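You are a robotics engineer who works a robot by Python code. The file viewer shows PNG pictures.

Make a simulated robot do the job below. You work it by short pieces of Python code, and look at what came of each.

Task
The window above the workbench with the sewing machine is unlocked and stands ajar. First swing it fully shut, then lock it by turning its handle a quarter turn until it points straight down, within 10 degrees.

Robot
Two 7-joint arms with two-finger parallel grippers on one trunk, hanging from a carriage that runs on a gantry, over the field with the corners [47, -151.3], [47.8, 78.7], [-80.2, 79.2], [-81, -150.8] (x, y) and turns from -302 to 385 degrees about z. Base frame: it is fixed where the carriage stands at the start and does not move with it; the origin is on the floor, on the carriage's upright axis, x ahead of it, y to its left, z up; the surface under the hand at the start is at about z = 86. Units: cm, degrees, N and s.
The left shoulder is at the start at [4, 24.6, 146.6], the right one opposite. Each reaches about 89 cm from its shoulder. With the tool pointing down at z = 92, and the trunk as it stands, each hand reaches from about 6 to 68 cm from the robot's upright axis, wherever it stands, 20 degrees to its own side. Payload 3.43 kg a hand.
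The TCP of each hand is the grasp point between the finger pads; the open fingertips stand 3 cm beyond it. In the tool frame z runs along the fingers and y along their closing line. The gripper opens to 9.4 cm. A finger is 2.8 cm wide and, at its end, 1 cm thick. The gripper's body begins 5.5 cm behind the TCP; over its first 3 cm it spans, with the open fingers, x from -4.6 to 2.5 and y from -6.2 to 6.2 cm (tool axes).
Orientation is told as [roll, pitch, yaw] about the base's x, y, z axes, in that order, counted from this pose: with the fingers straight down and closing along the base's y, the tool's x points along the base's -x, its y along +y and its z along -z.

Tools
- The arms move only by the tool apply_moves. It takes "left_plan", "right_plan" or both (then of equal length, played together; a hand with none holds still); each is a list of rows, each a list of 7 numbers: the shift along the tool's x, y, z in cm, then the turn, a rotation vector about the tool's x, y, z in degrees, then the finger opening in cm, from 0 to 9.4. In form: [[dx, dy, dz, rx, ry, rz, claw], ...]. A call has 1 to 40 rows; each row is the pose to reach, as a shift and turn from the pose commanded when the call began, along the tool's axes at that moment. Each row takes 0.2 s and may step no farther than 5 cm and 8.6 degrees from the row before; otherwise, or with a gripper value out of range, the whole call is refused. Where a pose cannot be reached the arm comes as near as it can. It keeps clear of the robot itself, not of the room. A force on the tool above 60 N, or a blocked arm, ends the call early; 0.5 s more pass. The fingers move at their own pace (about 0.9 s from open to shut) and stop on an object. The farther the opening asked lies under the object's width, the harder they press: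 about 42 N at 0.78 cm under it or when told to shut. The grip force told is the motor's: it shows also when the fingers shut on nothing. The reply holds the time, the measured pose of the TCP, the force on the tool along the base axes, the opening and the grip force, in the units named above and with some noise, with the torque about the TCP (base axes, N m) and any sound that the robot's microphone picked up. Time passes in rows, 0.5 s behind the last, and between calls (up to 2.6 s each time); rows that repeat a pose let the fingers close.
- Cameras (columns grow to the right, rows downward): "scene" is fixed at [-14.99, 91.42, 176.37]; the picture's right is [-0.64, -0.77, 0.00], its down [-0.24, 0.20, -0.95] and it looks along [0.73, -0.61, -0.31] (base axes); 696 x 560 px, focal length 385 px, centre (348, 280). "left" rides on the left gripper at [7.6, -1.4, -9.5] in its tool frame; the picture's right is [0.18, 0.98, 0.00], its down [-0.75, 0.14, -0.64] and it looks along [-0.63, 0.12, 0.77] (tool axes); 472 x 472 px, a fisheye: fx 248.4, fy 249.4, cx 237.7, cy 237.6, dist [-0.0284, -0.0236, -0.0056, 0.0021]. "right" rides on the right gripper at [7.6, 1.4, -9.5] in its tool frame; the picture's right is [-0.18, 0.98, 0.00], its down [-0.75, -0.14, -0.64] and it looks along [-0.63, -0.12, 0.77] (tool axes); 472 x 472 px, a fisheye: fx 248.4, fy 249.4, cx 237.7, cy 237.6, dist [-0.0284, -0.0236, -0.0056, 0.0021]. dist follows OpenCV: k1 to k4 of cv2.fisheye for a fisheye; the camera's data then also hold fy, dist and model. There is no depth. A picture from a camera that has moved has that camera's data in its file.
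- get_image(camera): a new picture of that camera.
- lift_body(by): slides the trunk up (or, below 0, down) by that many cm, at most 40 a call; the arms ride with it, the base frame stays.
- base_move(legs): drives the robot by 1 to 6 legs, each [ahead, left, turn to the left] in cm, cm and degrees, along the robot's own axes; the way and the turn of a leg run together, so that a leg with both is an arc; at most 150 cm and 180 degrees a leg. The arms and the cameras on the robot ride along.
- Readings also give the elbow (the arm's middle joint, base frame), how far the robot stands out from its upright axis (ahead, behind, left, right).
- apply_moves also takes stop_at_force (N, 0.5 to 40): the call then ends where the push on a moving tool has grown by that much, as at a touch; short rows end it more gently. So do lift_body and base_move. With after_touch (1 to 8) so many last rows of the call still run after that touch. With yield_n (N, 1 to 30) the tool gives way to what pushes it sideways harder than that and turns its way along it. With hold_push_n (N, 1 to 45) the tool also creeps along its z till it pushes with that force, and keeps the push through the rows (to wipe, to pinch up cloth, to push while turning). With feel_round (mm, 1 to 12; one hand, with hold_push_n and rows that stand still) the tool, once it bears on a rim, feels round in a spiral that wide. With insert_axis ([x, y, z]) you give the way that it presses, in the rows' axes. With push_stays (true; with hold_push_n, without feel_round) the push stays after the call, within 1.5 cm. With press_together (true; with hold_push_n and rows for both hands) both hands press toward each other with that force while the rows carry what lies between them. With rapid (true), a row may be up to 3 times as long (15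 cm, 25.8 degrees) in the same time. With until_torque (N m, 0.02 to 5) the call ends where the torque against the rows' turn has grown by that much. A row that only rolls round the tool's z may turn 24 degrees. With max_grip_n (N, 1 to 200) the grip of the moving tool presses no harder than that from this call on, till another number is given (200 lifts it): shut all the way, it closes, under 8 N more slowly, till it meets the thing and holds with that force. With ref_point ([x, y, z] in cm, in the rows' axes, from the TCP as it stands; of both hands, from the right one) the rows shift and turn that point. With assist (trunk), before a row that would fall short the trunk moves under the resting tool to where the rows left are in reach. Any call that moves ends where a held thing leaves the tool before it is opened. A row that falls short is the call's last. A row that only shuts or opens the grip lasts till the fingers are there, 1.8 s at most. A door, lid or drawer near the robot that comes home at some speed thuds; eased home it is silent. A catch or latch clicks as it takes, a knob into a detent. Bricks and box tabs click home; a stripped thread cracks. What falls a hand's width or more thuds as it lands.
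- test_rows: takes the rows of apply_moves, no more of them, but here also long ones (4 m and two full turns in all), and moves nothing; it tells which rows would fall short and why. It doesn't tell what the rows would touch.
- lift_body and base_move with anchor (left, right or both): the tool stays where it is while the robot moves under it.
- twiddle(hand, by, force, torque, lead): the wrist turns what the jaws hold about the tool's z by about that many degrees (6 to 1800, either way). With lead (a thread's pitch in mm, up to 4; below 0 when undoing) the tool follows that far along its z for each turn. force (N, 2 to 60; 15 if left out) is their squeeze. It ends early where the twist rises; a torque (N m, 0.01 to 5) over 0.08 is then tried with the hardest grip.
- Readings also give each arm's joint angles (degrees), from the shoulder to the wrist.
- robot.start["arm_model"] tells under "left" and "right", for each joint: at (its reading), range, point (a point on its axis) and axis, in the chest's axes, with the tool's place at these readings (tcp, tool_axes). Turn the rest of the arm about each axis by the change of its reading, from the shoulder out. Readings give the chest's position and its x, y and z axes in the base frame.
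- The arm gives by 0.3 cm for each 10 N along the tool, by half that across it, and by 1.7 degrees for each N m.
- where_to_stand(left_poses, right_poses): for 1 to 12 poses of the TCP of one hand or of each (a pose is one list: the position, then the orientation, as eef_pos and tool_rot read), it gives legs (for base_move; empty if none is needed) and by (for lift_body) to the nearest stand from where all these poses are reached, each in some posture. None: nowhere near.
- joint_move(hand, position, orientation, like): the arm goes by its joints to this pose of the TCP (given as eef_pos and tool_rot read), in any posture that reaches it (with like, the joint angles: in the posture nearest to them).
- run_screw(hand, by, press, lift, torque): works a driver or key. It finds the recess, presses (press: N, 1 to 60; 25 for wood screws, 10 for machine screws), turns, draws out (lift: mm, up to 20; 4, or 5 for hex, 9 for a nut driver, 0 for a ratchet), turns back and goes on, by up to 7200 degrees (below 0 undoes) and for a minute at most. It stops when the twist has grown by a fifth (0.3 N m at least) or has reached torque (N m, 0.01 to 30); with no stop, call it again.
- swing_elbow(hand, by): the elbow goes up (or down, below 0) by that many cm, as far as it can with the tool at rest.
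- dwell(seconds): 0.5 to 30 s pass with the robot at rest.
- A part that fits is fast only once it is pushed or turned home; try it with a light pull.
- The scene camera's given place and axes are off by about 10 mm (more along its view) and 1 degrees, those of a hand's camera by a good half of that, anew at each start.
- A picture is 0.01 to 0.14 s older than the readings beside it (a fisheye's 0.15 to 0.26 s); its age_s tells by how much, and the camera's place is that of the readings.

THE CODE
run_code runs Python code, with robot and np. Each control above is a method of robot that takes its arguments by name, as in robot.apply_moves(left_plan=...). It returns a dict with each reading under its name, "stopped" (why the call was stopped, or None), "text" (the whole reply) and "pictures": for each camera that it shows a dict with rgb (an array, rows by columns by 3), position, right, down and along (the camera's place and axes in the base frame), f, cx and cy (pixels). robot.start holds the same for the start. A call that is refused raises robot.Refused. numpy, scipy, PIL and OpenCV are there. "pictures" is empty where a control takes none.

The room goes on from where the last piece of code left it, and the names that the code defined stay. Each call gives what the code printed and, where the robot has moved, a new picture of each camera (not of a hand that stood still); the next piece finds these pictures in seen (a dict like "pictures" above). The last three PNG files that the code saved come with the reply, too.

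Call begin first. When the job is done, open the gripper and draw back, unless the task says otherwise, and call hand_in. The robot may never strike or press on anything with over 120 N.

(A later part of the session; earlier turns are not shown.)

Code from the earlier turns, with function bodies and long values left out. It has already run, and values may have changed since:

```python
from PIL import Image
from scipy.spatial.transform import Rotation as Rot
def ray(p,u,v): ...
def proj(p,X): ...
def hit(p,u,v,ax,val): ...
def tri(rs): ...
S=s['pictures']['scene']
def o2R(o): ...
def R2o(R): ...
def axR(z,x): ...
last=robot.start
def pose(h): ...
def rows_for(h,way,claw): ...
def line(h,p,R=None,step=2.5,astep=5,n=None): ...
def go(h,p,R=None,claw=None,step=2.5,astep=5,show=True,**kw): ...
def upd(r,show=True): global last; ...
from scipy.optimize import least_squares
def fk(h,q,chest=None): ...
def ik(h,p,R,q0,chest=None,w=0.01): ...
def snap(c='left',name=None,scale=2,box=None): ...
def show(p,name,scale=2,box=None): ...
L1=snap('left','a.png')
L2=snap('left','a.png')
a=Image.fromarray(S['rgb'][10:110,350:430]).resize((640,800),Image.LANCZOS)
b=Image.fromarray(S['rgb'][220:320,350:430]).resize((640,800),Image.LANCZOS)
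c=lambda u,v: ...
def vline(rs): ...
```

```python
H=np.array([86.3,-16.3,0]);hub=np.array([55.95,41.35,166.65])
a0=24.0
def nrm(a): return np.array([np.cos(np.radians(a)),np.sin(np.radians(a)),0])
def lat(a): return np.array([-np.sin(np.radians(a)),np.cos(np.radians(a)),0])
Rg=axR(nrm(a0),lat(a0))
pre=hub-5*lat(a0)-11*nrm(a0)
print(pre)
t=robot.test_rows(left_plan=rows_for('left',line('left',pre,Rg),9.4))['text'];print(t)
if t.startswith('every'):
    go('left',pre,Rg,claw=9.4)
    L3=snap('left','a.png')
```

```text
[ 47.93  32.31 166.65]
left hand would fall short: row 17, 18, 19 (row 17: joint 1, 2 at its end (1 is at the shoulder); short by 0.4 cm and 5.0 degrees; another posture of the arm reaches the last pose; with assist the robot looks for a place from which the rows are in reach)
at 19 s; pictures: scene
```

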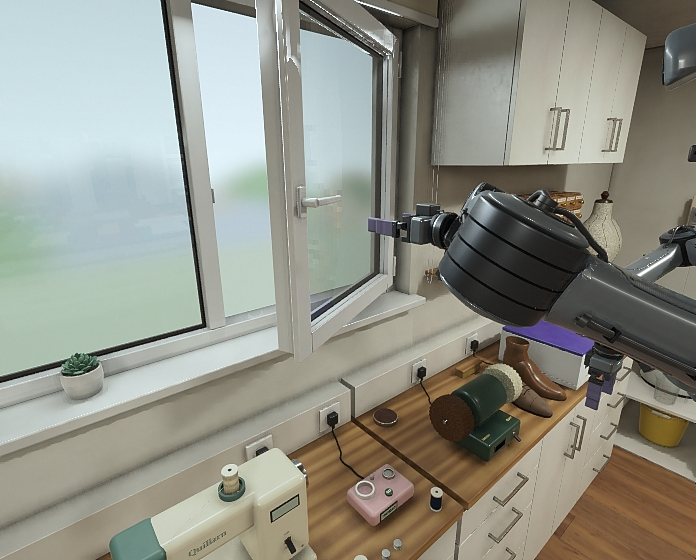

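```python
def Rz(a): return Rot.from_euler('z',a,degrees=True).as_matrix()
def Rx(a): return Rot.from_euler('x',a,degrees=True).as_matrix()
g0=hub-5*lat(a0)-0.7*nrm(a0)
def swing(p,R,da): return H+Rz(da)@(p-H),Rz(da)@R
gc,Rc_=swing(g0,Rg,-a0);hc,_=swing(hub,Rg,-a0)
poses=[(pre,Rg),(g0,Rg),swing(g0,Rg,-12),(gc,Rc_),(hc+Rx(45)@(gc-hc),Rx(45)@Rc_),(hc+Rx(90)@(gc-hc),Rx(90)@Rc_)]
print(gc,hc)
for ch in ([-2,0,153.6],[-2,8,153.6],[-2,8,145],[2,4,153.6]):
    print(ch);q=np.array([50,20,-20,110,0,-40,-30.])
    for p,R in poses:
        q,e=ik('left',p,R,q,ch,w=0.004);print('  ',q.round(),round(e,2),fk('left',q,ch)[2][3].round())
```

```text
[ 81.32  43.71 166.65] [ 82.02  48.71 166.65]
[-2, 0, 153.6]
   [ 48.  39. -13. 137. -10. -99. -45.] 0.0 [ 24.  45. 138.]
   [ 52.  44. -18. 120.  -8. -83. -42.] 0.0 [ 24.  47. 140.]
   [ 56.  36. -10.  95. -23. -55. -42.] 0.0 [ 27.  44. 141.]
   [ 75.  29. -12.  54. -27. -28. -56.] 0.0 [ 32.  40. 149.]
   [ 75.  37. -30.  55. -24. -19. -85.] 0.0 [ 29.  44. 149.]
   [  81.   44.  -48.   51.  -21.  -10. -118.] 0.0 [ 28.  46. 152.]
[-2, 8, 153.6]
   [  62.   36.  -31.  135.  -17. -109.  -30.] 0.0 [ 28.  51. 143.]
   [ 65.  42. -35. 120. -17. -92. -24.] 0.0 [ 27.  54. 145.]
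   [ 65.  42. -31.  98. -20. -61. -27.] 0.0 [ 27.  54. 145.]
   [ 77.  32. -32.  62. -21. -31. -38.] 0.0 [ 31.  49. 149.]
   [ 80.  40. -50.  64. -17. -25. -68.] 0.0 [ 29.  53. 151.]
   [  87.   45.  -67.   62.  -14.  -18. -102.] 0.0 [ 28.  55. 153.]
[-2, 8, 145]
   [  72.   27.  -26.  127.  -14. -112.  -44.] 0.0 [ 32.  47. 138.]
   [ 72.  32. -28. 113. -14. -95. -40.] 0.0 [ 31.  50. 139.]
   [ 71.  28. -17.  91. -22. -67. -44.] 0.0 [ 32.  48. 138.]
   [ 85.  21. -16.  52. -24. -38. -56.] 0.0 [ 34.  44. 145.]
   [ 85.  31. -33.  55. -26. -30. -82.] 0.0 [ 32.  49. 145.]
   [  90.   38.  -51.   54.  -25.  -20. -113.] 0.0 [ 30.  52. 147.]
[2, 4, 153.6]
   [  50.    2.    5.  142.  -61. -112.  -34.] 0.1 [ 34.  30. 134.]
   [ 54.  24.  -2. 125. -64. -96. -11.] 0.0 [ 33.  42. 138.]
   [ 56.  42. -14. 105. -30. -62. -27.] 0.0 [ 29.  51. 142.]
   [ 69.  34. -19.  72. -28. -35. -41.] 0.0 [ 34.  47. 146.]
   [ 70.  44. -35.  73. -23. -27. -73.] 0.0 [ 31.  51. 147.]
   [  76.   51.  -49.   71.  -19.  -19. -109.] 0.0 [ 29.  54. 150.]
at 19 s; pictures: none, as the robot has not moved
```

```python
upd(robot.base_move(legs=[[-14,-10,0]]),False)
tgt=pre+[-30,0,0]
qq,e=ik('left',tgt,Rg,np.array([48,39,-13,135,-10,-99,-45.]));print(qq,e)
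upd(robot.joint_move(hand='left',position=list(map(float,tgt)),orientation=list(map(float,R2o(Rg))),like=list(map(float,qq))))
```

```text
stopped None [25.93, 22.51, 163.11] [-0.3, 0.6, 0.3]
[ 50.09  40.19 -15.98 133.06 -10.9  -95.85 -41.62] 0.0035232420875350354
time: 22.4
left_eef_pos: [17.88, 32.35, 166.71]
left_tool_rot: [90.1, 0.2, -66.1]
left_force: [-0.1, -0.1, -0.7]
left_torque: [0.01, 0.02, 0.01]
left_gripper_width: 9.4
left_grasp_force: 0.1
left_joint angles: [-17.1, 143.2, 42.2, 130.0, -80.0, -44.4, 104.3]
left_elbow: [-20.2, 43.4, 180.08]
robot x, y, heading: [-34.08, -0.23, 0.6]
at 22 s; pictures: scene, right, left
```

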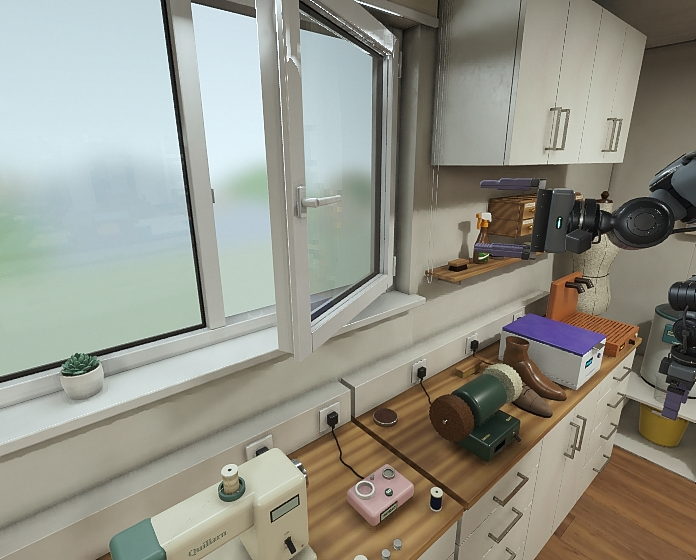

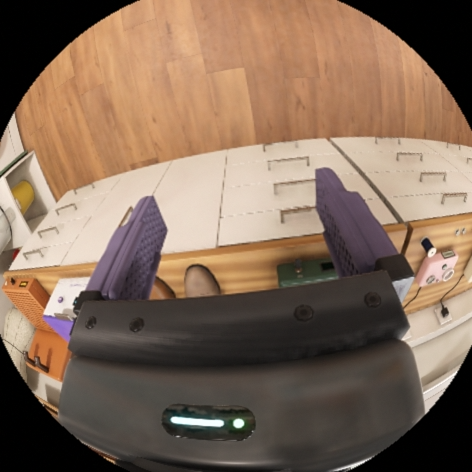

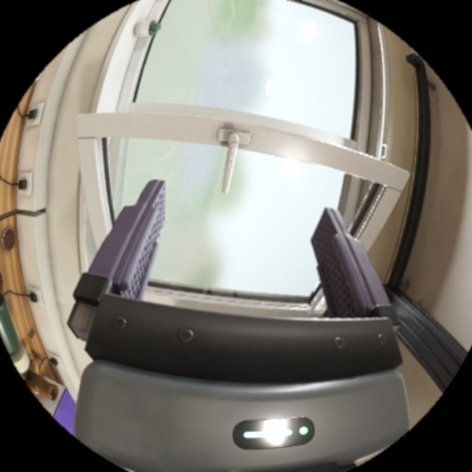

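```python
L3=seen['left']
tgt=np.array([27,34,166.65])
qq,e=ik('left',tgt,Rg,np.array([55,40,-18,115,-10,-80,-42.]));print(qq,e)
try:
    upd(robot.joint_move(hand='left',position=list(map(float,tgt)),orientation=list(map(float,R2o(Rg))),like=list(map(float,qq))))
except robot.Refused as ex: print(ex)
```

```text
[ 59.25  45.   -28.87 116.39  -7.1  -83.47 -35.91] 0.010392707193073725
time: 24.0
left_eef_pos: [26.85, 34.06, 166.64]
left_tool_rot: [89.9, 0.0, -65.9]
left_force: [0.7, 1.2, 0.0]
left_torque: [0.02, 0.0, -0.02]
left_gripper_width: 9.4
left_grasp_force: 0.0
left_joint angles: [-41.3, 132.1, 63.2, 111.7, -71.6, -55.6, 74.6]
left_elbow: [-13.17, 47.87, 170.99]
robot x, y, heading: [-34.08, -0.23, 0.6]
at 24 s; pictures: scene, left
```

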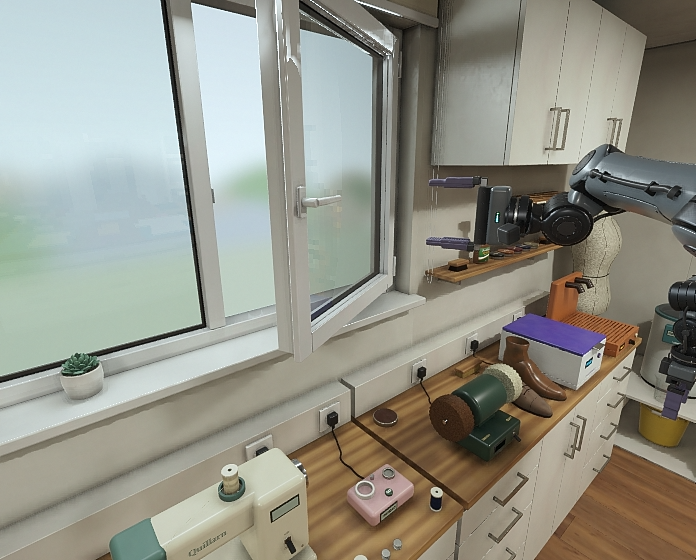

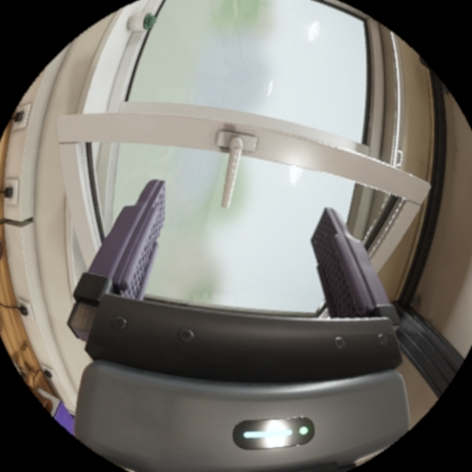

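```python
L4=seen['left']
def whole(off):
    off=np.array(off,float)
    way=line('left',g0+off,Rg)
    for da in np.linspace(-2,-a0-1,12):
        p,R=swing(g0,Rg,da);way.append((p+off,R))
    for t in np.linspace(7.5,97.5,13): way.append((hc+Rx(t)@(gc-hc)+off,Rx(t)@Rc_))
    return way
for off in ([-32,0,0],[-34,-5,0],[-36,0,0],[-32,-10,0],[-32,5,0]):
    print(off,robot.test_rows(left_plan=rows_for('left',whole(off),9.4))['text'])
print('tip',tri([ray(L1,157.5,149),ray(L2,219,150),ray(L3,225,192),ray(L4,225.5,207)]))
show(L4,'a.png',6,(170,110,300,220))
```

```text
[-32, 0, 0] every row is in reach
[-34, -5, 0] every row is in reach
[-36, 0, 0] every row is in reach
[-32, -10, 0] left hand would fall short: row 4 (row 4: joint 2, 5 at its end (1 is at the shoulder); short by 1.1 cm and 0.0 degrees; another posture of the arm reaches the last pose; with assist the robot looks for a place from which the rows are in reach)
[-32, 5, 0] every row is in reach
tip (array([ 62.48,  30.  , 167.36]), [0.05, 0.39, 0.05, 0.37])
at 24 s; pictures: scene, a.png
```

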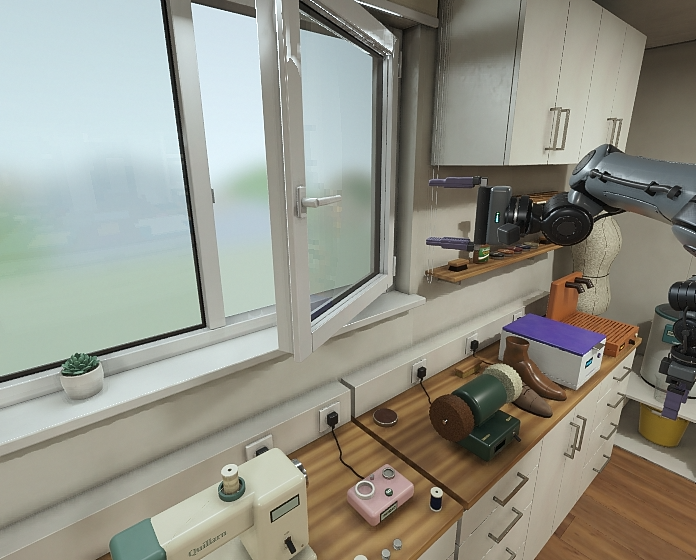

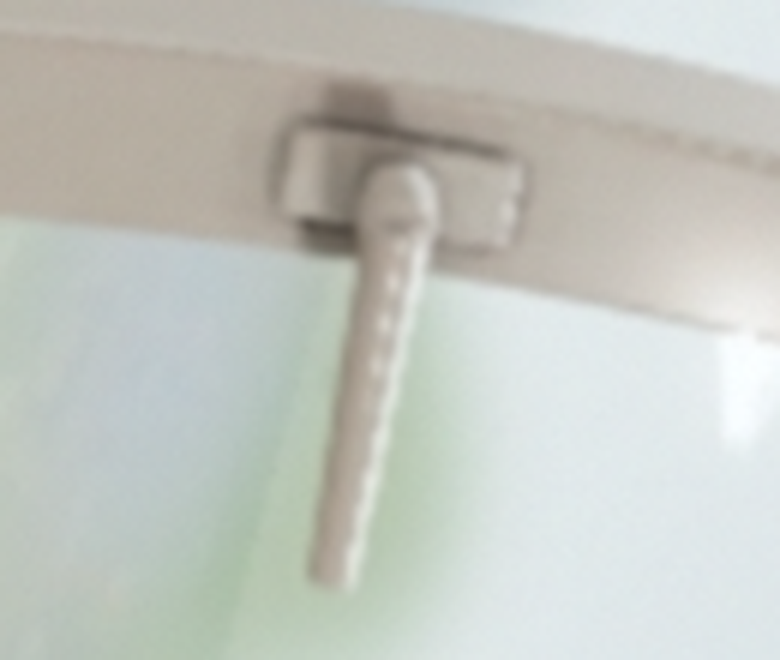

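```python
upd(robot.base_move(legs=[[18,-1,-0.6]]),False)
go('left',pre,Rg,claw=9.4)
L5=snap('left','a.png',3,(120,60,360,300))
```

```text
stopped None [45.25, 32.36, 166.63] [-0.1, 0.8, -0.4]
time: 26.5
left_eef_pos: [47.87, 32.48, 166.74]
left_tool_rot: [89.8, 0.0, -66.1]
left_force: [0.0, 0.8, 0.7]
left_torque: [0.0, 0.02, 0.02]
left_gripper_width: 9.4
left_grasp_force: 0.1
left_joint angles: [-42.7, 134.3, 61.8, 106.3, -65.7, -55.2, 69.9]
left_elbow: [6.1, 45.68, 171.35]
left joints allow a turn about the tool's z of: [250.0, -110.0]
robot x, y, heading: [-16.1, -1.41, -0.0]
at 27 s; pictures: scene, right, left, a.png
```

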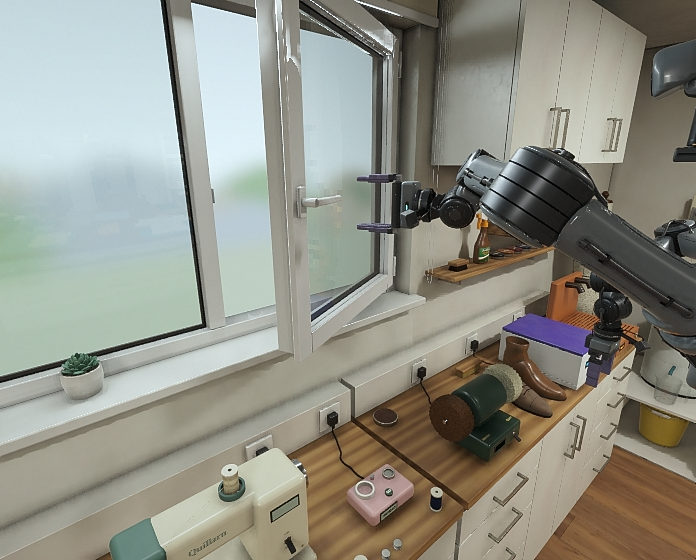

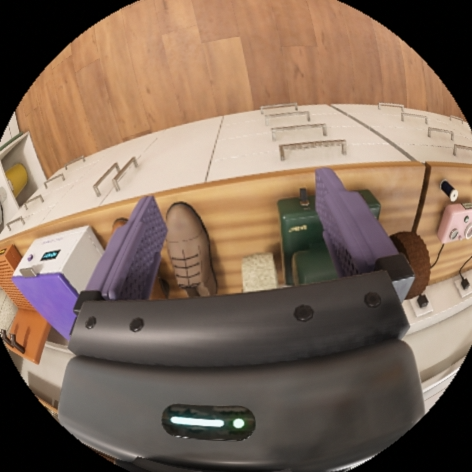

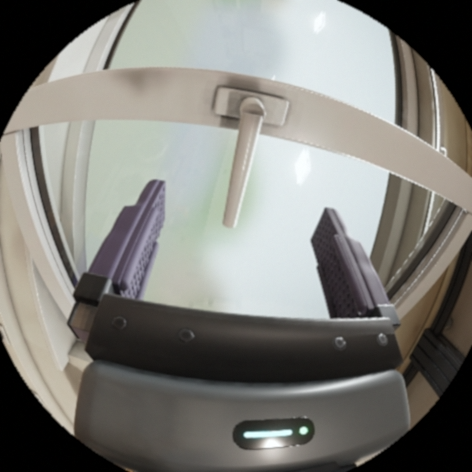

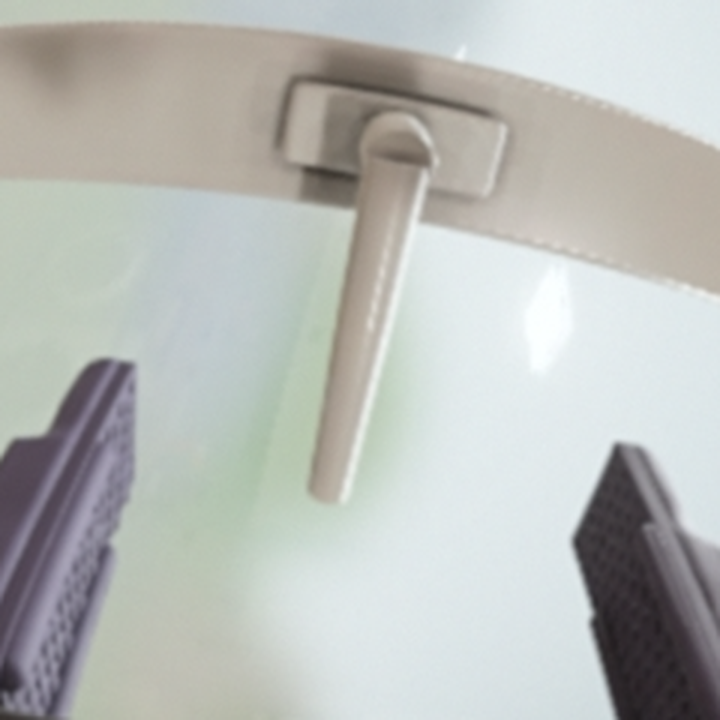

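```python
go('left',pre+[0,0,5]+2*nrm(a0),Rg,claw=9.4,show=False);L6=snap('left','a.png',3,(80,40,320,280))
go('left',pre+[0,0,-5]+2*nrm(a0),Rg,claw=9.4,show=False);L7=snap('left','b.png',3,(180,60,420,300))
```

```text
stopped None [49.65, 33.16, 171.7] [0.1, -0.2, 0.6]
stopped None [49.75, 32.99, 161.73] [-0.8, 0.2, 0.1]
at 29 s; pictures: scene, left, a.png, b.png
```

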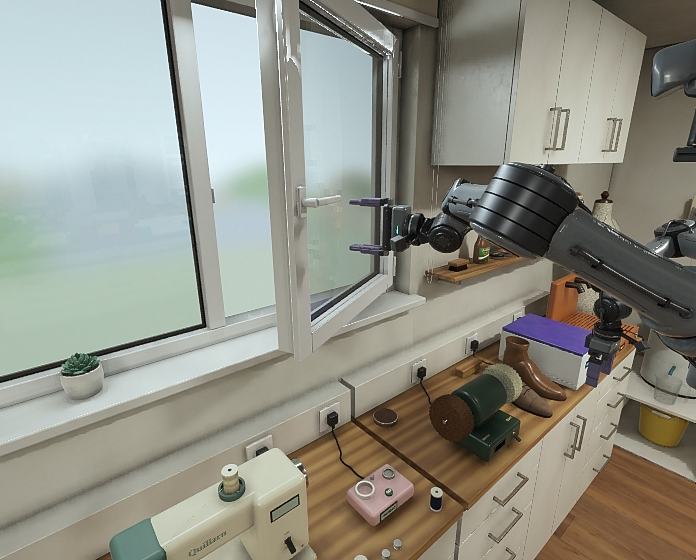

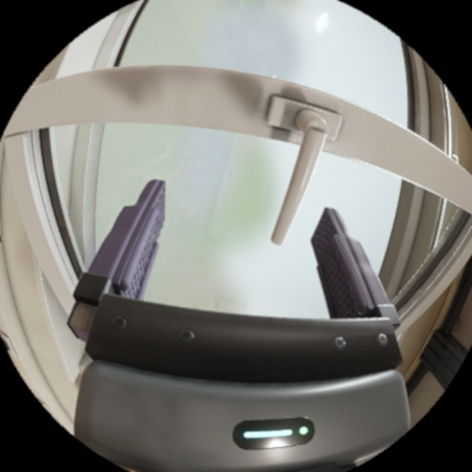

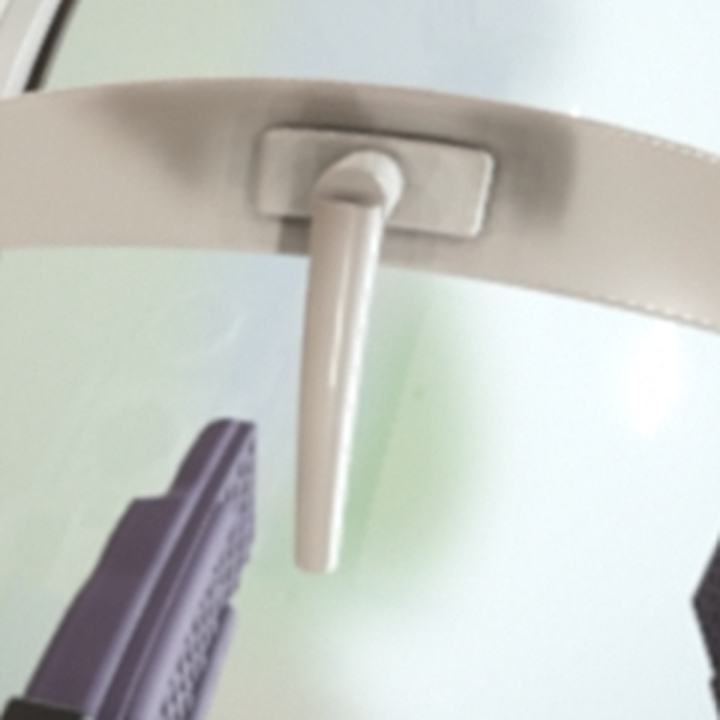

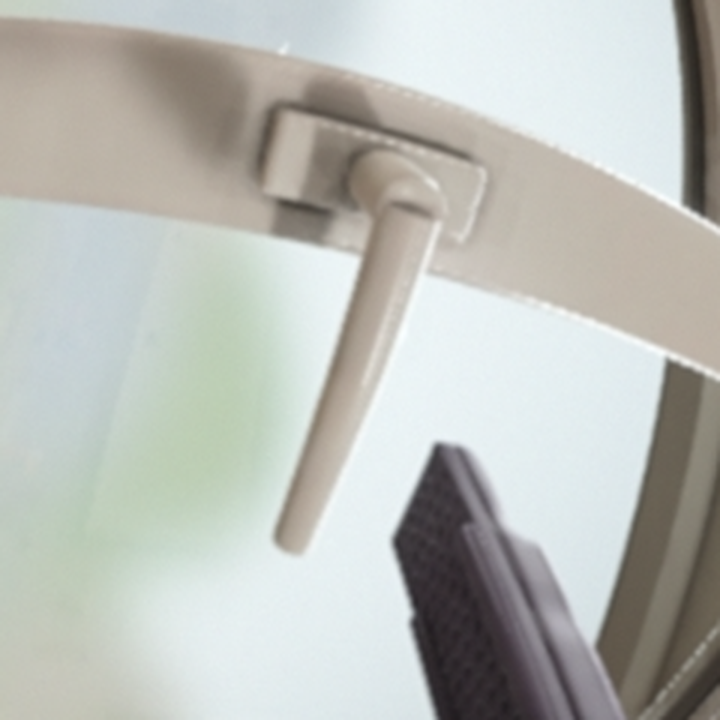

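```python
r5=lambda u,v:ray(L5,120+u/3-.33,60+v/3-.33)
r6=lambda u,v:ray(L6,80+u/3-.33,40+v/3-.33)
r7=lambda u,v:ray(L7,180+u/3-.33,60+v/3-.33)
P={}
for n,(a,b,c_) in dict(tip=((327,502),(315,572),(288,553)),root=((398,160),(347,204),(412,208)),
    pl1=((297,82),(268,128),(280,108)),pl2=((507,122),(493,152),(488,167)),pl3=((492,198),(482,238),(468,242)),pl4=((286,162),(258,212),(268,197))).items():
    X,e=tri([r5(*a),r6(*b),r7(*c_)]);P[n]=X;print(n,X,e,'n,l:',round((X-hub)@nrm(a0),2),round((X-hub)@lat(a0),2))
pc=np.mean([P['pl%d'%i] for i in (1,2,3,4)],0);print(pc,(pc-hub)@nrm(a0),(pc-hub)@lat(a0))
p,R=pose('left')
for y in (-4.7,4.7):
    for x in (-1.4,1.4): print(x,y,proj(L7,p+R@[x,y,3]))
```

```text
tip [ 63.31  29.12 167.46] [0.12, 0.08, 0.11] n,l: 1.75 -14.17
root [ 57.33  40.77 167.39] [0.18, 0.13, 0.09] n,l: 1.02 -1.09
pl1 [ 60.64  43.83 163.91] [0.16, 0.08, 0.08] n,l: 5.29 0.36
pl2 [ 60.16  43.74 170.98] [0.16, 0.09, 0.07] n,l: 4.81 0.47
pl3 [ 61.41  41.17 171.19] [0.17, 0.1, 0.09] n,l: 4.91 -2.39
pl4 [ 61.16  40.97 164.07] [0.18, 0.11, 0.11] n,l: 4.61 -2.46
[ 60.84  42.43 167.54] 4.905191928732574 -1.0048856512153785
-1.4 -4.7 [161.64 212.61]
1.4 -4.7 [162.34 171.99]
-1.4 4.7 [306.24 233.81]
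1.4 4.7 [321.37 198.17]
at 29 s; pictures: none, as the robot has not moved
```

```python
u5=lambda u,v:(120+u/3-.33,60+v/3-.33);u6=lambda u,v:(80+u/3-.33,40+v/3-.33);u7=lambda u,v:(180+u/3-.33,60+v/3-.33)
b1=lambda u,v:(140+u/6-.42,110+v/6-.42);b4=lambda u,v:(170+u/6-.42,110+v/6-.42);b2=lambda u,v:(u/2-.25,v/2-.25)
sb=lambda u,v:(190+u/6-.42,140+v/6-.42)
obs={'tip':[(L5,u5(327,502)),(L6,u6(315,572)),(L7,u7(288,553)),(L4,b4(330,588)),(L1,b1(105,230)),(L2,b2(438,301)),(S,sb(908,343))],
'root':[(L5,u5(398,160)),(L6,u6(347,204)),(L7,u7(412,208)),(L4,b4(400,225)),(L1,b1(497,362)),(S,sb(768,375))],
'pl1':[(L5,u5(297,82)),(L6,u6(268,128)),(L7,u7(280,108)),(L4,b4(300,125)),(L1,b1(630,228)),(S,sb(660,463))],
'pl2':[(L5,u5(507,122)),(L6,u6(493,152)),(L7,u7(488,167)),(L4,b4(520,163)),(L1,b1(590,457)),(S,sb(657,290))],
'pl3':[(L5,u5(492,198)),(L6,u6(482,238)),(L7,u7(468,242)),(L4,b4(508,247)),(S,sb(697,285))],
'pl4':[(L5,u5(286,162)),(L6,u6(258,212)),(L7,u7(268,197)),(L4,b4(285,212)),(L1,b1(540,205))],
'h1':[(S,(350+400/8-.5,10+543/8-.5)),(L2,c(242,333)),(L1,c(177,305))],
'h2':[(S,(350+405/8-.5,10+332/8-.5)),(L2,c(270,440)),(L1,c(207,410))],
'gl':[(S,(350+180/8-.5,10+375/8-.5)),(L2,c(412,385)),(L1,c(333,355))]}
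def adj(p,x):
    M=np.c_[p['right'],p['down'],p['along']];M2=M@Rot.from_rotvec(np.radians(x[3:])).as_matrix()
    q=dict(p);q['position']=p['position']+M@x[:3];q['right'],q['down'],q['along']=M2.T;return q
names=list(obs);X0=np.array([tri([ray(p,*uv) for p,uv in obs[n]])[0] for n in names])
def res(x):
    r=[x[:3]/.5,x[3:6]/.5,x[6:9]/1,x[9:12]/.8]
    for i,n in enumerate(names):
        for p,uv in obs[n]:
            r.append((proj(adj(p,x[6:12] if p is S else x[:6]),x[12+3*i:15+3*i])-uv)/1.0)
    return np.concatenate(r)
sol=least_squares(res,np.r_[np.zeros(12),X0.ravel()],loss='soft_l1');x=sol.x
print(x[:6],x[6:12],np.abs(sol.fun).max(),sol.fun.std())
B={n:x[12+3*i:15+3*i] for i,n in enumerate(names)}
for n in names: print(n,B[n],round((B[n]-hub)@nrm(a0),2),round((B[n]-hub)@lat(a0),2))
XL,XS=x[:6],x[6:12]
p,R=pose('left')
for y in (-4.7,4.7):
    for xx in (-1.4,1.4): print(xx,y,proj(adj(L7,XL),p+R@[xx,y,3]))
```

```text
[-0.23 -0.34 -0.12 -0.14  0.11  0.17] [-0.57 -0.09 -0.82  0.42 -0.08  0.94] 4.569773734763288 0.9365362051669888
tip [ 63.13  29.51 167.24] 1.75 -13.74
root [ 57.37  41.05 167.22] 1.18 -0.85
pl1 [ 60.34  44.   163.83] 5.09 0.63
pl2 [ 60.02  43.94 170.71] 4.77 0.71
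pl3 [ 61.15  41.38 170.91] 4.76 -2.09
pl4 [ 61.13  41.28 163.94] 4.7 -2.17
h1 [ 88.6  -18.69 203.61] 5.4 -68.13
h2 [ 88.7  -18.75 211.85] 5.47 -68.22
gl [ 93.5   -9.91 209.91] 13.45 -62.1
-1.4 -4.7 [164.95 217.81]
1.4 -4.7 [165.74 177.75]
-1.4 4.7 [308.47 238.18]
1.4 4.7 [323.77 203.33]
at 29 s; pictures: none, as the robot has not moved
```

```python
H=np.array([88.4,-18.5,0])
hub2=hub+1.1*nrm(a0)-0.73*lat(a0);hub2[2]=167.25
g0=hub2-5*lat(a0)
print(g0)
go('left',g0-7*nrm(a0),Rg,claw=6,show=False)
upd(robot.base_move(legs=[[6,0,0]],anchor='left'),False)
go('left',g0,Rg,claw=6,step=1,stop_at_force=6)
L8=snap('left','a.png',2);show(snap('scene'),'b.png',6,(260,150,400,260))
```

```text
[ 59.29  36.56 167.25]
stopped None [52.78, 33.55, 167.25] [-0.3, 0.5, 0.6]
stopped None [52.81, 33.57, 167.27] [-0.7, -0.3, 0.3]
time: 35.5
left_eef_pos: [59.53, 36.66, 167.29]
left_tool_rot: [89.8, -0.1, -66.1]
left_force: [-0.3, -0.4, -1.1]
left_torque: [-0.01, 0.02, 0.01]
left_gripper_width: 5.99
left_grasp_force: 0.0
left_joint angles: [-43.3, 134.2, 54.8, 95.0, -44.9, -50.3, 53.0]
left_elbow: [12.33, 46.05, 171.11]
left joints allow a turn about the tool's z of: [240.0, -140.0]
robot x, y, heading: [-10.78, -0.89, -0.2]
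at 35 s; pictures: scene, right, left, a.png, b.png
```

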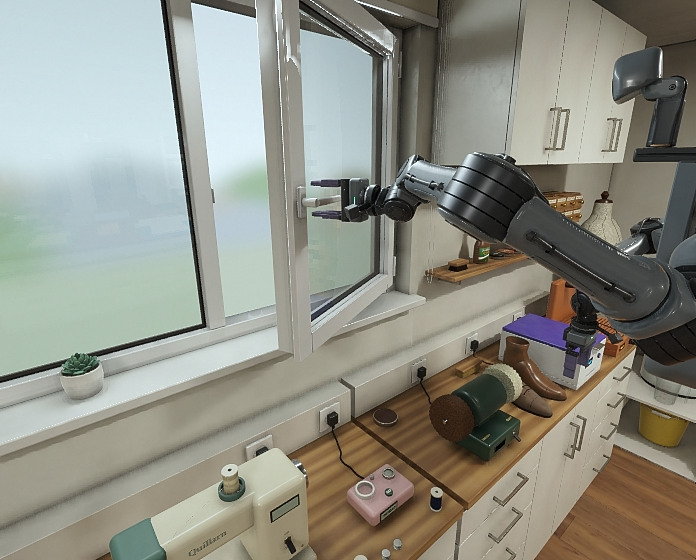

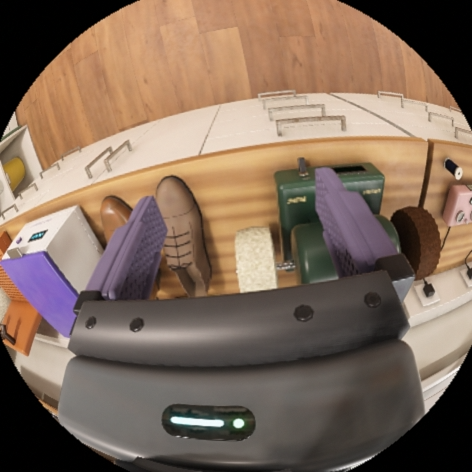

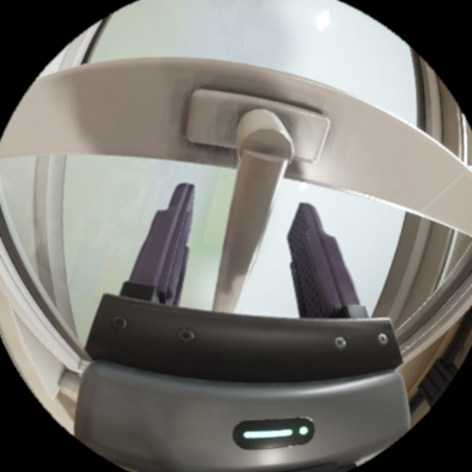

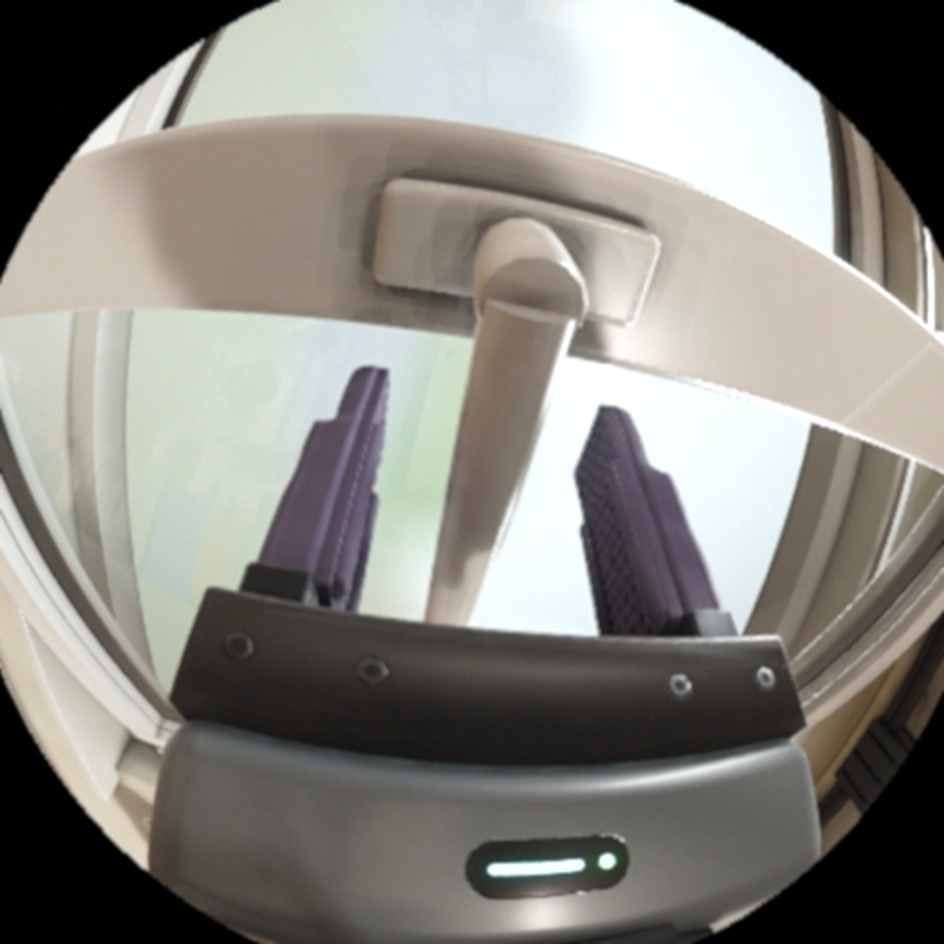

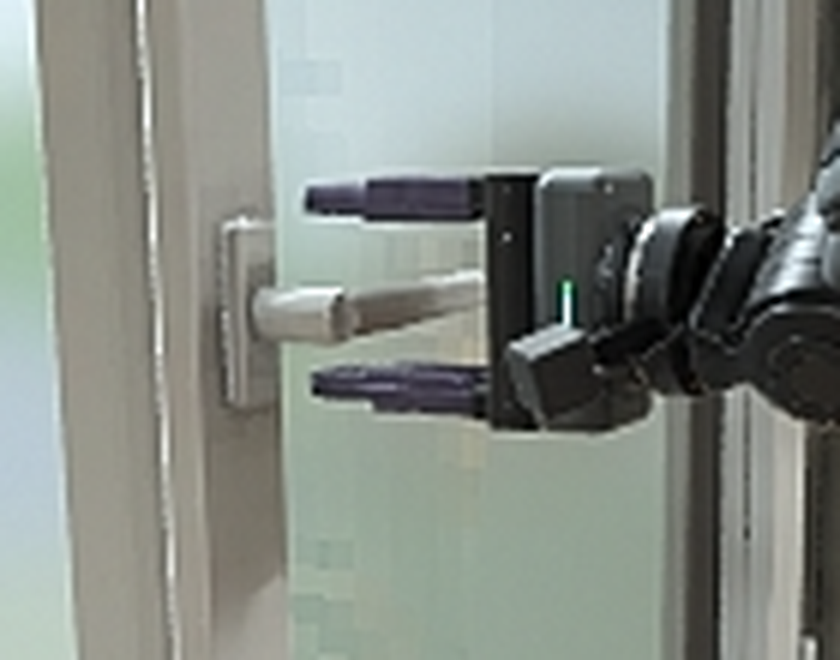

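```python
z7=[0,0,0,0,0,0]
upd(robot.apply_moves(left_plan=[z7+[3.0]]*2),False)
upd(robot.apply_moves(left_plan=[z7+[0]]*4,max_grip_n=20))
```

```text
stopped None [59.53, 36.66, 167.28] [0.4, -0.8, -0.3]
time: 38.8
left_eef_pos: [59.44, 36.63, 166.86]
left_tool_rot: [90.0, 0.0, -66.1]
left_force: [1.3, -1.1, -9.8]
left_mean force: [0.7, -0.12, -5.14]
left_torque: [0.0, -0.09, 0.01]
left_gripper_width: 2.13
left_grasp_force: 20.6
left_joint angles: [-43.5, 134.2, 54.6, 95.2, -44.5, -50.7, 53.1]
left_elbow: [12.71, 45.98, 170.79]
left joints allow a turn about the tool's z of: [240.0, -140.0]
robot x, y, heading: [-10.78, -0.89, -0.2]
at 39 s; pictures: scene, left
```

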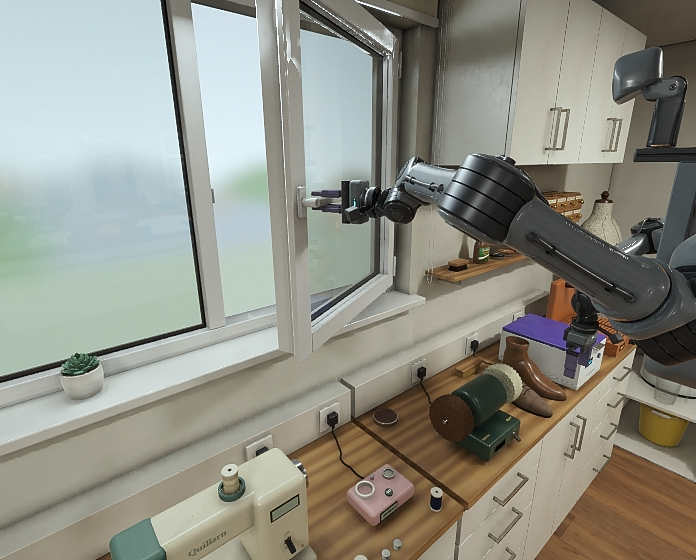

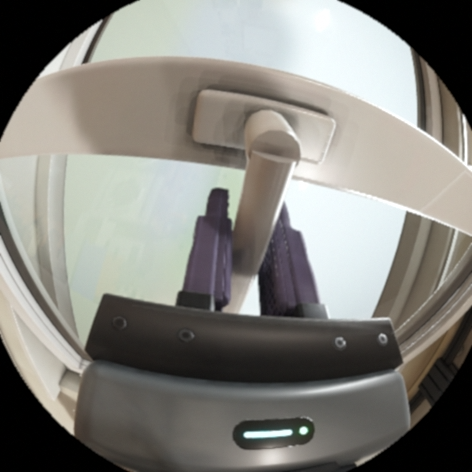

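```python
upd(robot.apply_moves(left_plan=[[0,-0.45,0,0,0,0,0]]*4))
```

```text
time: 39.7
left_eef_pos: [59.48, 36.65, 166.86]
left_tool_rot: [90.1, 0.0, -66.1]
left_force: [1.1, -1.3, -0.7]
left_mean force: [-0.29, -1.04, -0.79]
left_torque: [0.12, -0.12, -0.03]
left_gripper_width: 2.13
left_grasp_force: 20.4
left_joint angles: [-43.5, 134.1, 54.5, 95.4, -44.3, -50.8, 53.0]
left_elbow: [12.57, 46.16, 170.6]
left joints allow a turn about the tool's z of: [240.0, -140.0]
robot x, y, heading: [-10.78, -0.9, -0.2]
at 40 s; pictures: scene
```

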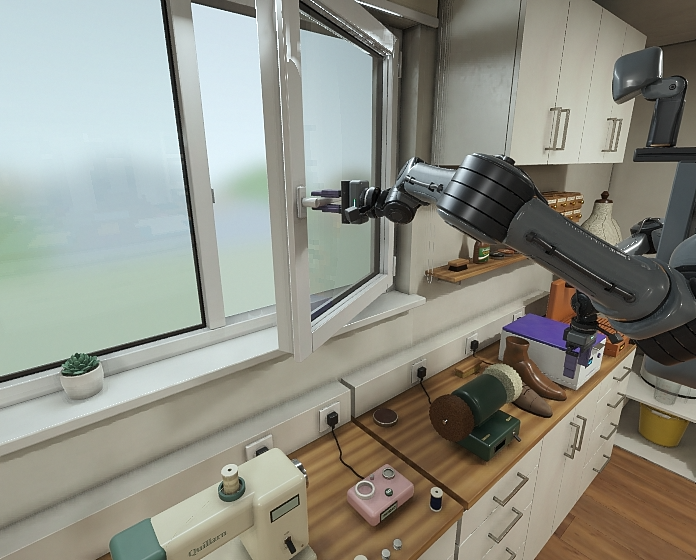

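```python
upd(robot.apply_moves(left_plan=[z7+[0]]*3,max_grip_n=45),False)
print(last['left_gripper_width'],last['left_grasp_force'])
def arc(da,step=0.7,**kw):
    p,R=pose('left');n=int(np.ceil(abs(da)/step))
    way=[swing(p,R,da*i/n) for i in range(1,n+1)]
    return upd(robot.apply_moves(left_plan=rows_for('left',way,0),**kw))
arc(-10,stop_at_force=20)
```

```text
stopped None [59.49, 36.65, 166.86] [0.9, -0.4, 2.4]
2.1 41.1
time: 45.2
left_eef_pos: [69.37, 40.88, 166.78]
left_tool_rot: [90.1, 0.1, -76.2]
left_force: [2.0, -4.2, 2.4]
left_torque: [-0.05, 0.21, 0.23]
left_gripper_width: 2.08
left_grasp_force: 41.3
left_joint angles: [-50.3, 139.0, 46.3, 71.7, -15.5, -28.8, 37.1]
left_elbow: [15.8, 44.18, 169.32]
left joints allow a turn about the tool's z of: [220.0, -150.0]
robot x, y, heading: [-10.77, -0.9, -0.2]
at 45 s; pictures: scene, left
```

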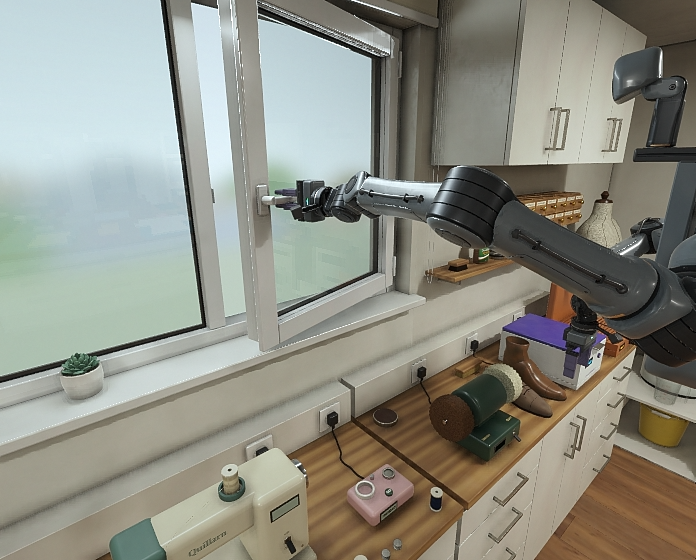

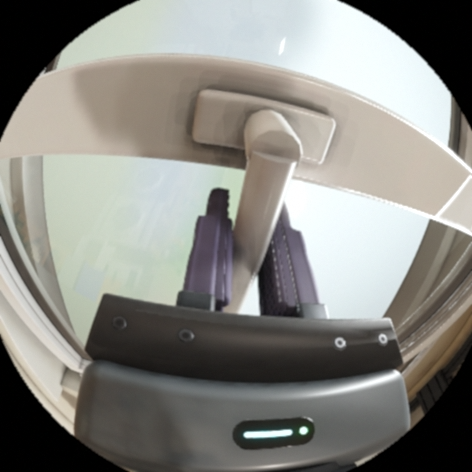

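```python
upd(robot.base_move(legs=[[12,2,0]],anchor='left'))
arc(-9,stop_at_force=20)
```

```text
time: 48.3
left_eef_pos: [69.11, 40.64, 166.74]
left_tool_rot: [90.2, 0.0, -76.1]
left_force: [0.8, -2.4, 1.8]
left_torque: [0.17, -0.33, -0.01]
left_gripper_width: 2.08
left_grasp_force: 41.4
left_joint angles: [-35.8, 123.2, 46.0, 102.2, -26.1, -42.3, 37.3]
left_elbow: [18.96, 52.57, 168.6]
robot x, y, heading: [1.09, 1.2, -0.3]
time: 52.6
left_eef_pos: [78.57, 43.07, 166.83]
left_tool_rot: [90.3, 0.0, -85.4]
left_force: [-1.3, 3.9, 1.5]
left_torque: [0.01, -0.03, -0.31]
left_gripper_width: 2.08
left_grasp_force: 41.0
left_joint angles: [-46.4, 131.5, 44.0, 78.4, -7.7, -21.6, 30.9]
left_elbow: [24.41, 49.51, 168.22]
left joints allow a turn about the tool's z of: [220.0, -160.0]
robot x, y, heading: [1.09, 1.21, -0.3]
at 53 s; pictures: scene, right, left
```

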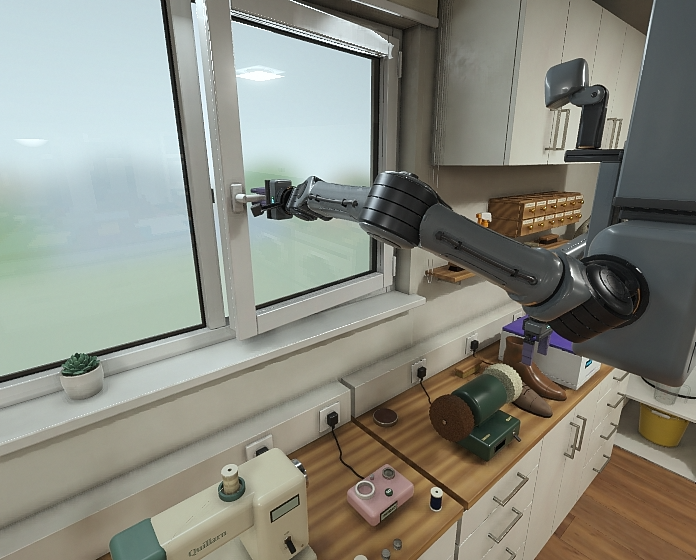

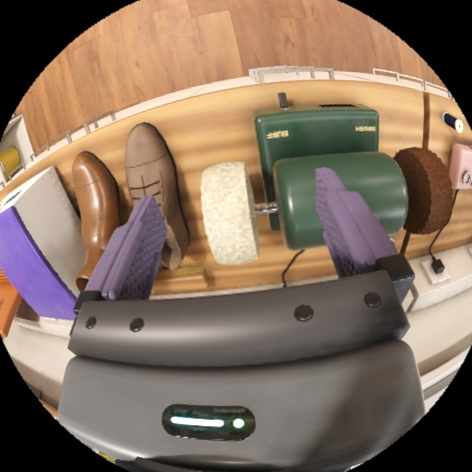

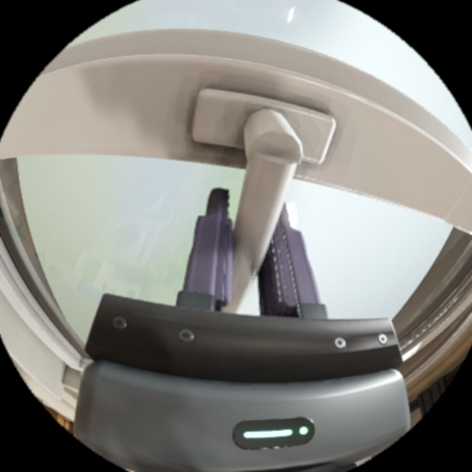

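```python
arc(-7,step=0.25,stop_at_force=12)
upd(robot.dwell(seconds=0.6))
show(snap('scene'),'b.png',4,(150,140,430,370))
```

```text
time: 58.5
left_eef_pos: [85.88, 43.84, 166.84]
left_tool_rot: [90.0, 0.1, -92.0]
left_force: [-9.7, 3.2, 0.2]
left_torque: [-0.01, -0.27, -0.16]
left_gripper_width: 2.13
left_grasp_force: 41.3
left_joint angles: [-59.4, 142.6, 46.2, 50.4, 0.7, -2.0, 33.3]
left_elbow: [30.7, 44.11, 166.22]
left joints allow a turn about the tool's z of: [210.0, -150.0]
robot x, y, heading: [1.07, 1.2, -0.3]
time: 59.1
left_eef_pos: [85.88, 43.84, 166.84]
left_tool_rot: [90.0, 0.1, -92.0]
left_force: [-10.4, 2.5, 0.0]
left_mean force: [-9.83, 2.5, 0.14]
left_torque: [-0.02, -0.04, -0.09]
left_gripper_width: 2.11
left_grasp_force: 41.2
left_joint angles: [-59.3, 142.6, 46.2, 50.5, 0.6, -2.1, 33.3]
left_elbow: [30.7, 44.11, 166.22]
robot x, y, heading: [1.09, 1.2, -0.3]
at 59 s; pictures: scene, left, b.png
```

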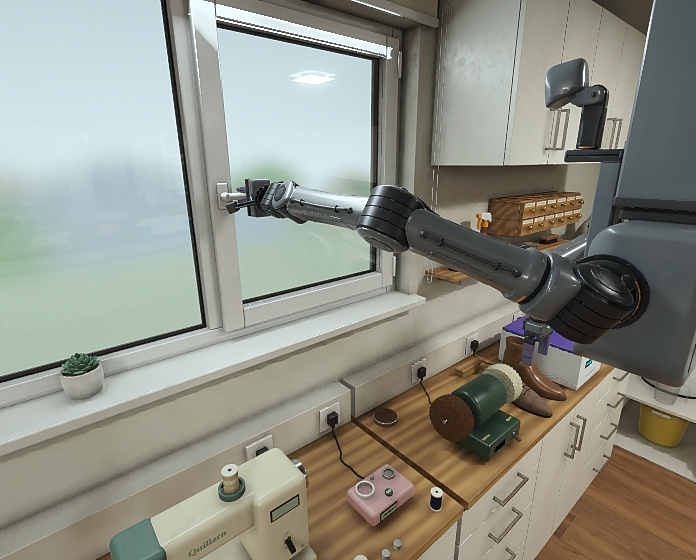

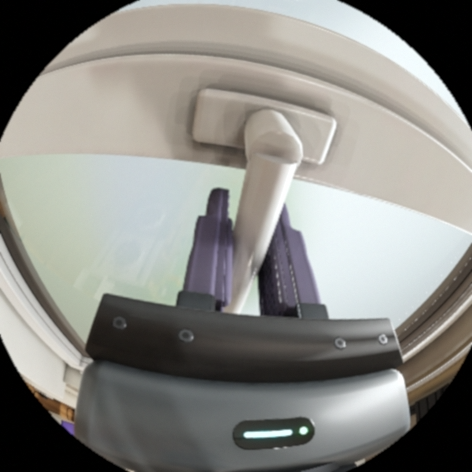

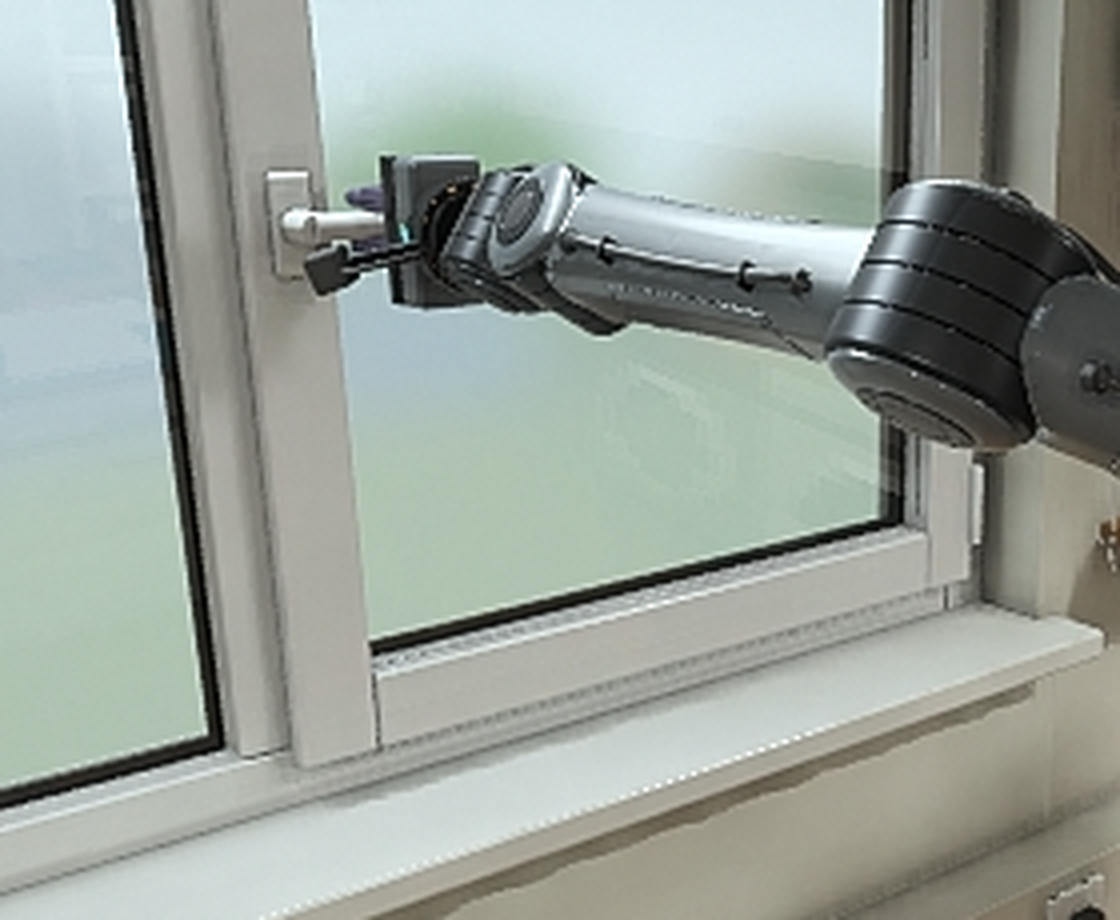

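```python
for i in range(3):
    r=robot.apply_moves(left_plan=[[0,0,0.2,0,0,0,0]]*4);last=r
    print(r['stopped'],r['left_eef_pos'],r.get('left_mean force'),r['left_gripper_width'],[l for l in r['text'].split('\n') if 'sound' in l or 'heard' in l])
    if r['left_force'][0]<-24: break
def turnrows(a,n,piv=(5.0,0,0),claw=0):
    piv=np.array(piv);out=[]
    for t in np.linspace(a/n,a,n):
        d=piv-Rz(t)@piv
        out.append([float(d[0]),float(d[1]),0,0,0,float(t),claw])
    return out
print(robot.test_rows(left_plan=turnrows(95,19))['text'])
L9=snap('left','a.png',2)
```

```text
None [85.88, 43.84, 166.84] [-19.25, 1.69, 0.5] 2.11 []
None [85.88, 43.84, 166.84] [-22.51, 1.86, 1.02] 2.11 []
None [85.88, 43.84, 166.84] [-29.78, 0.18, 0.87] 2.11 []
every row is in reach
at 62 s; pictures: scene, a.png
```

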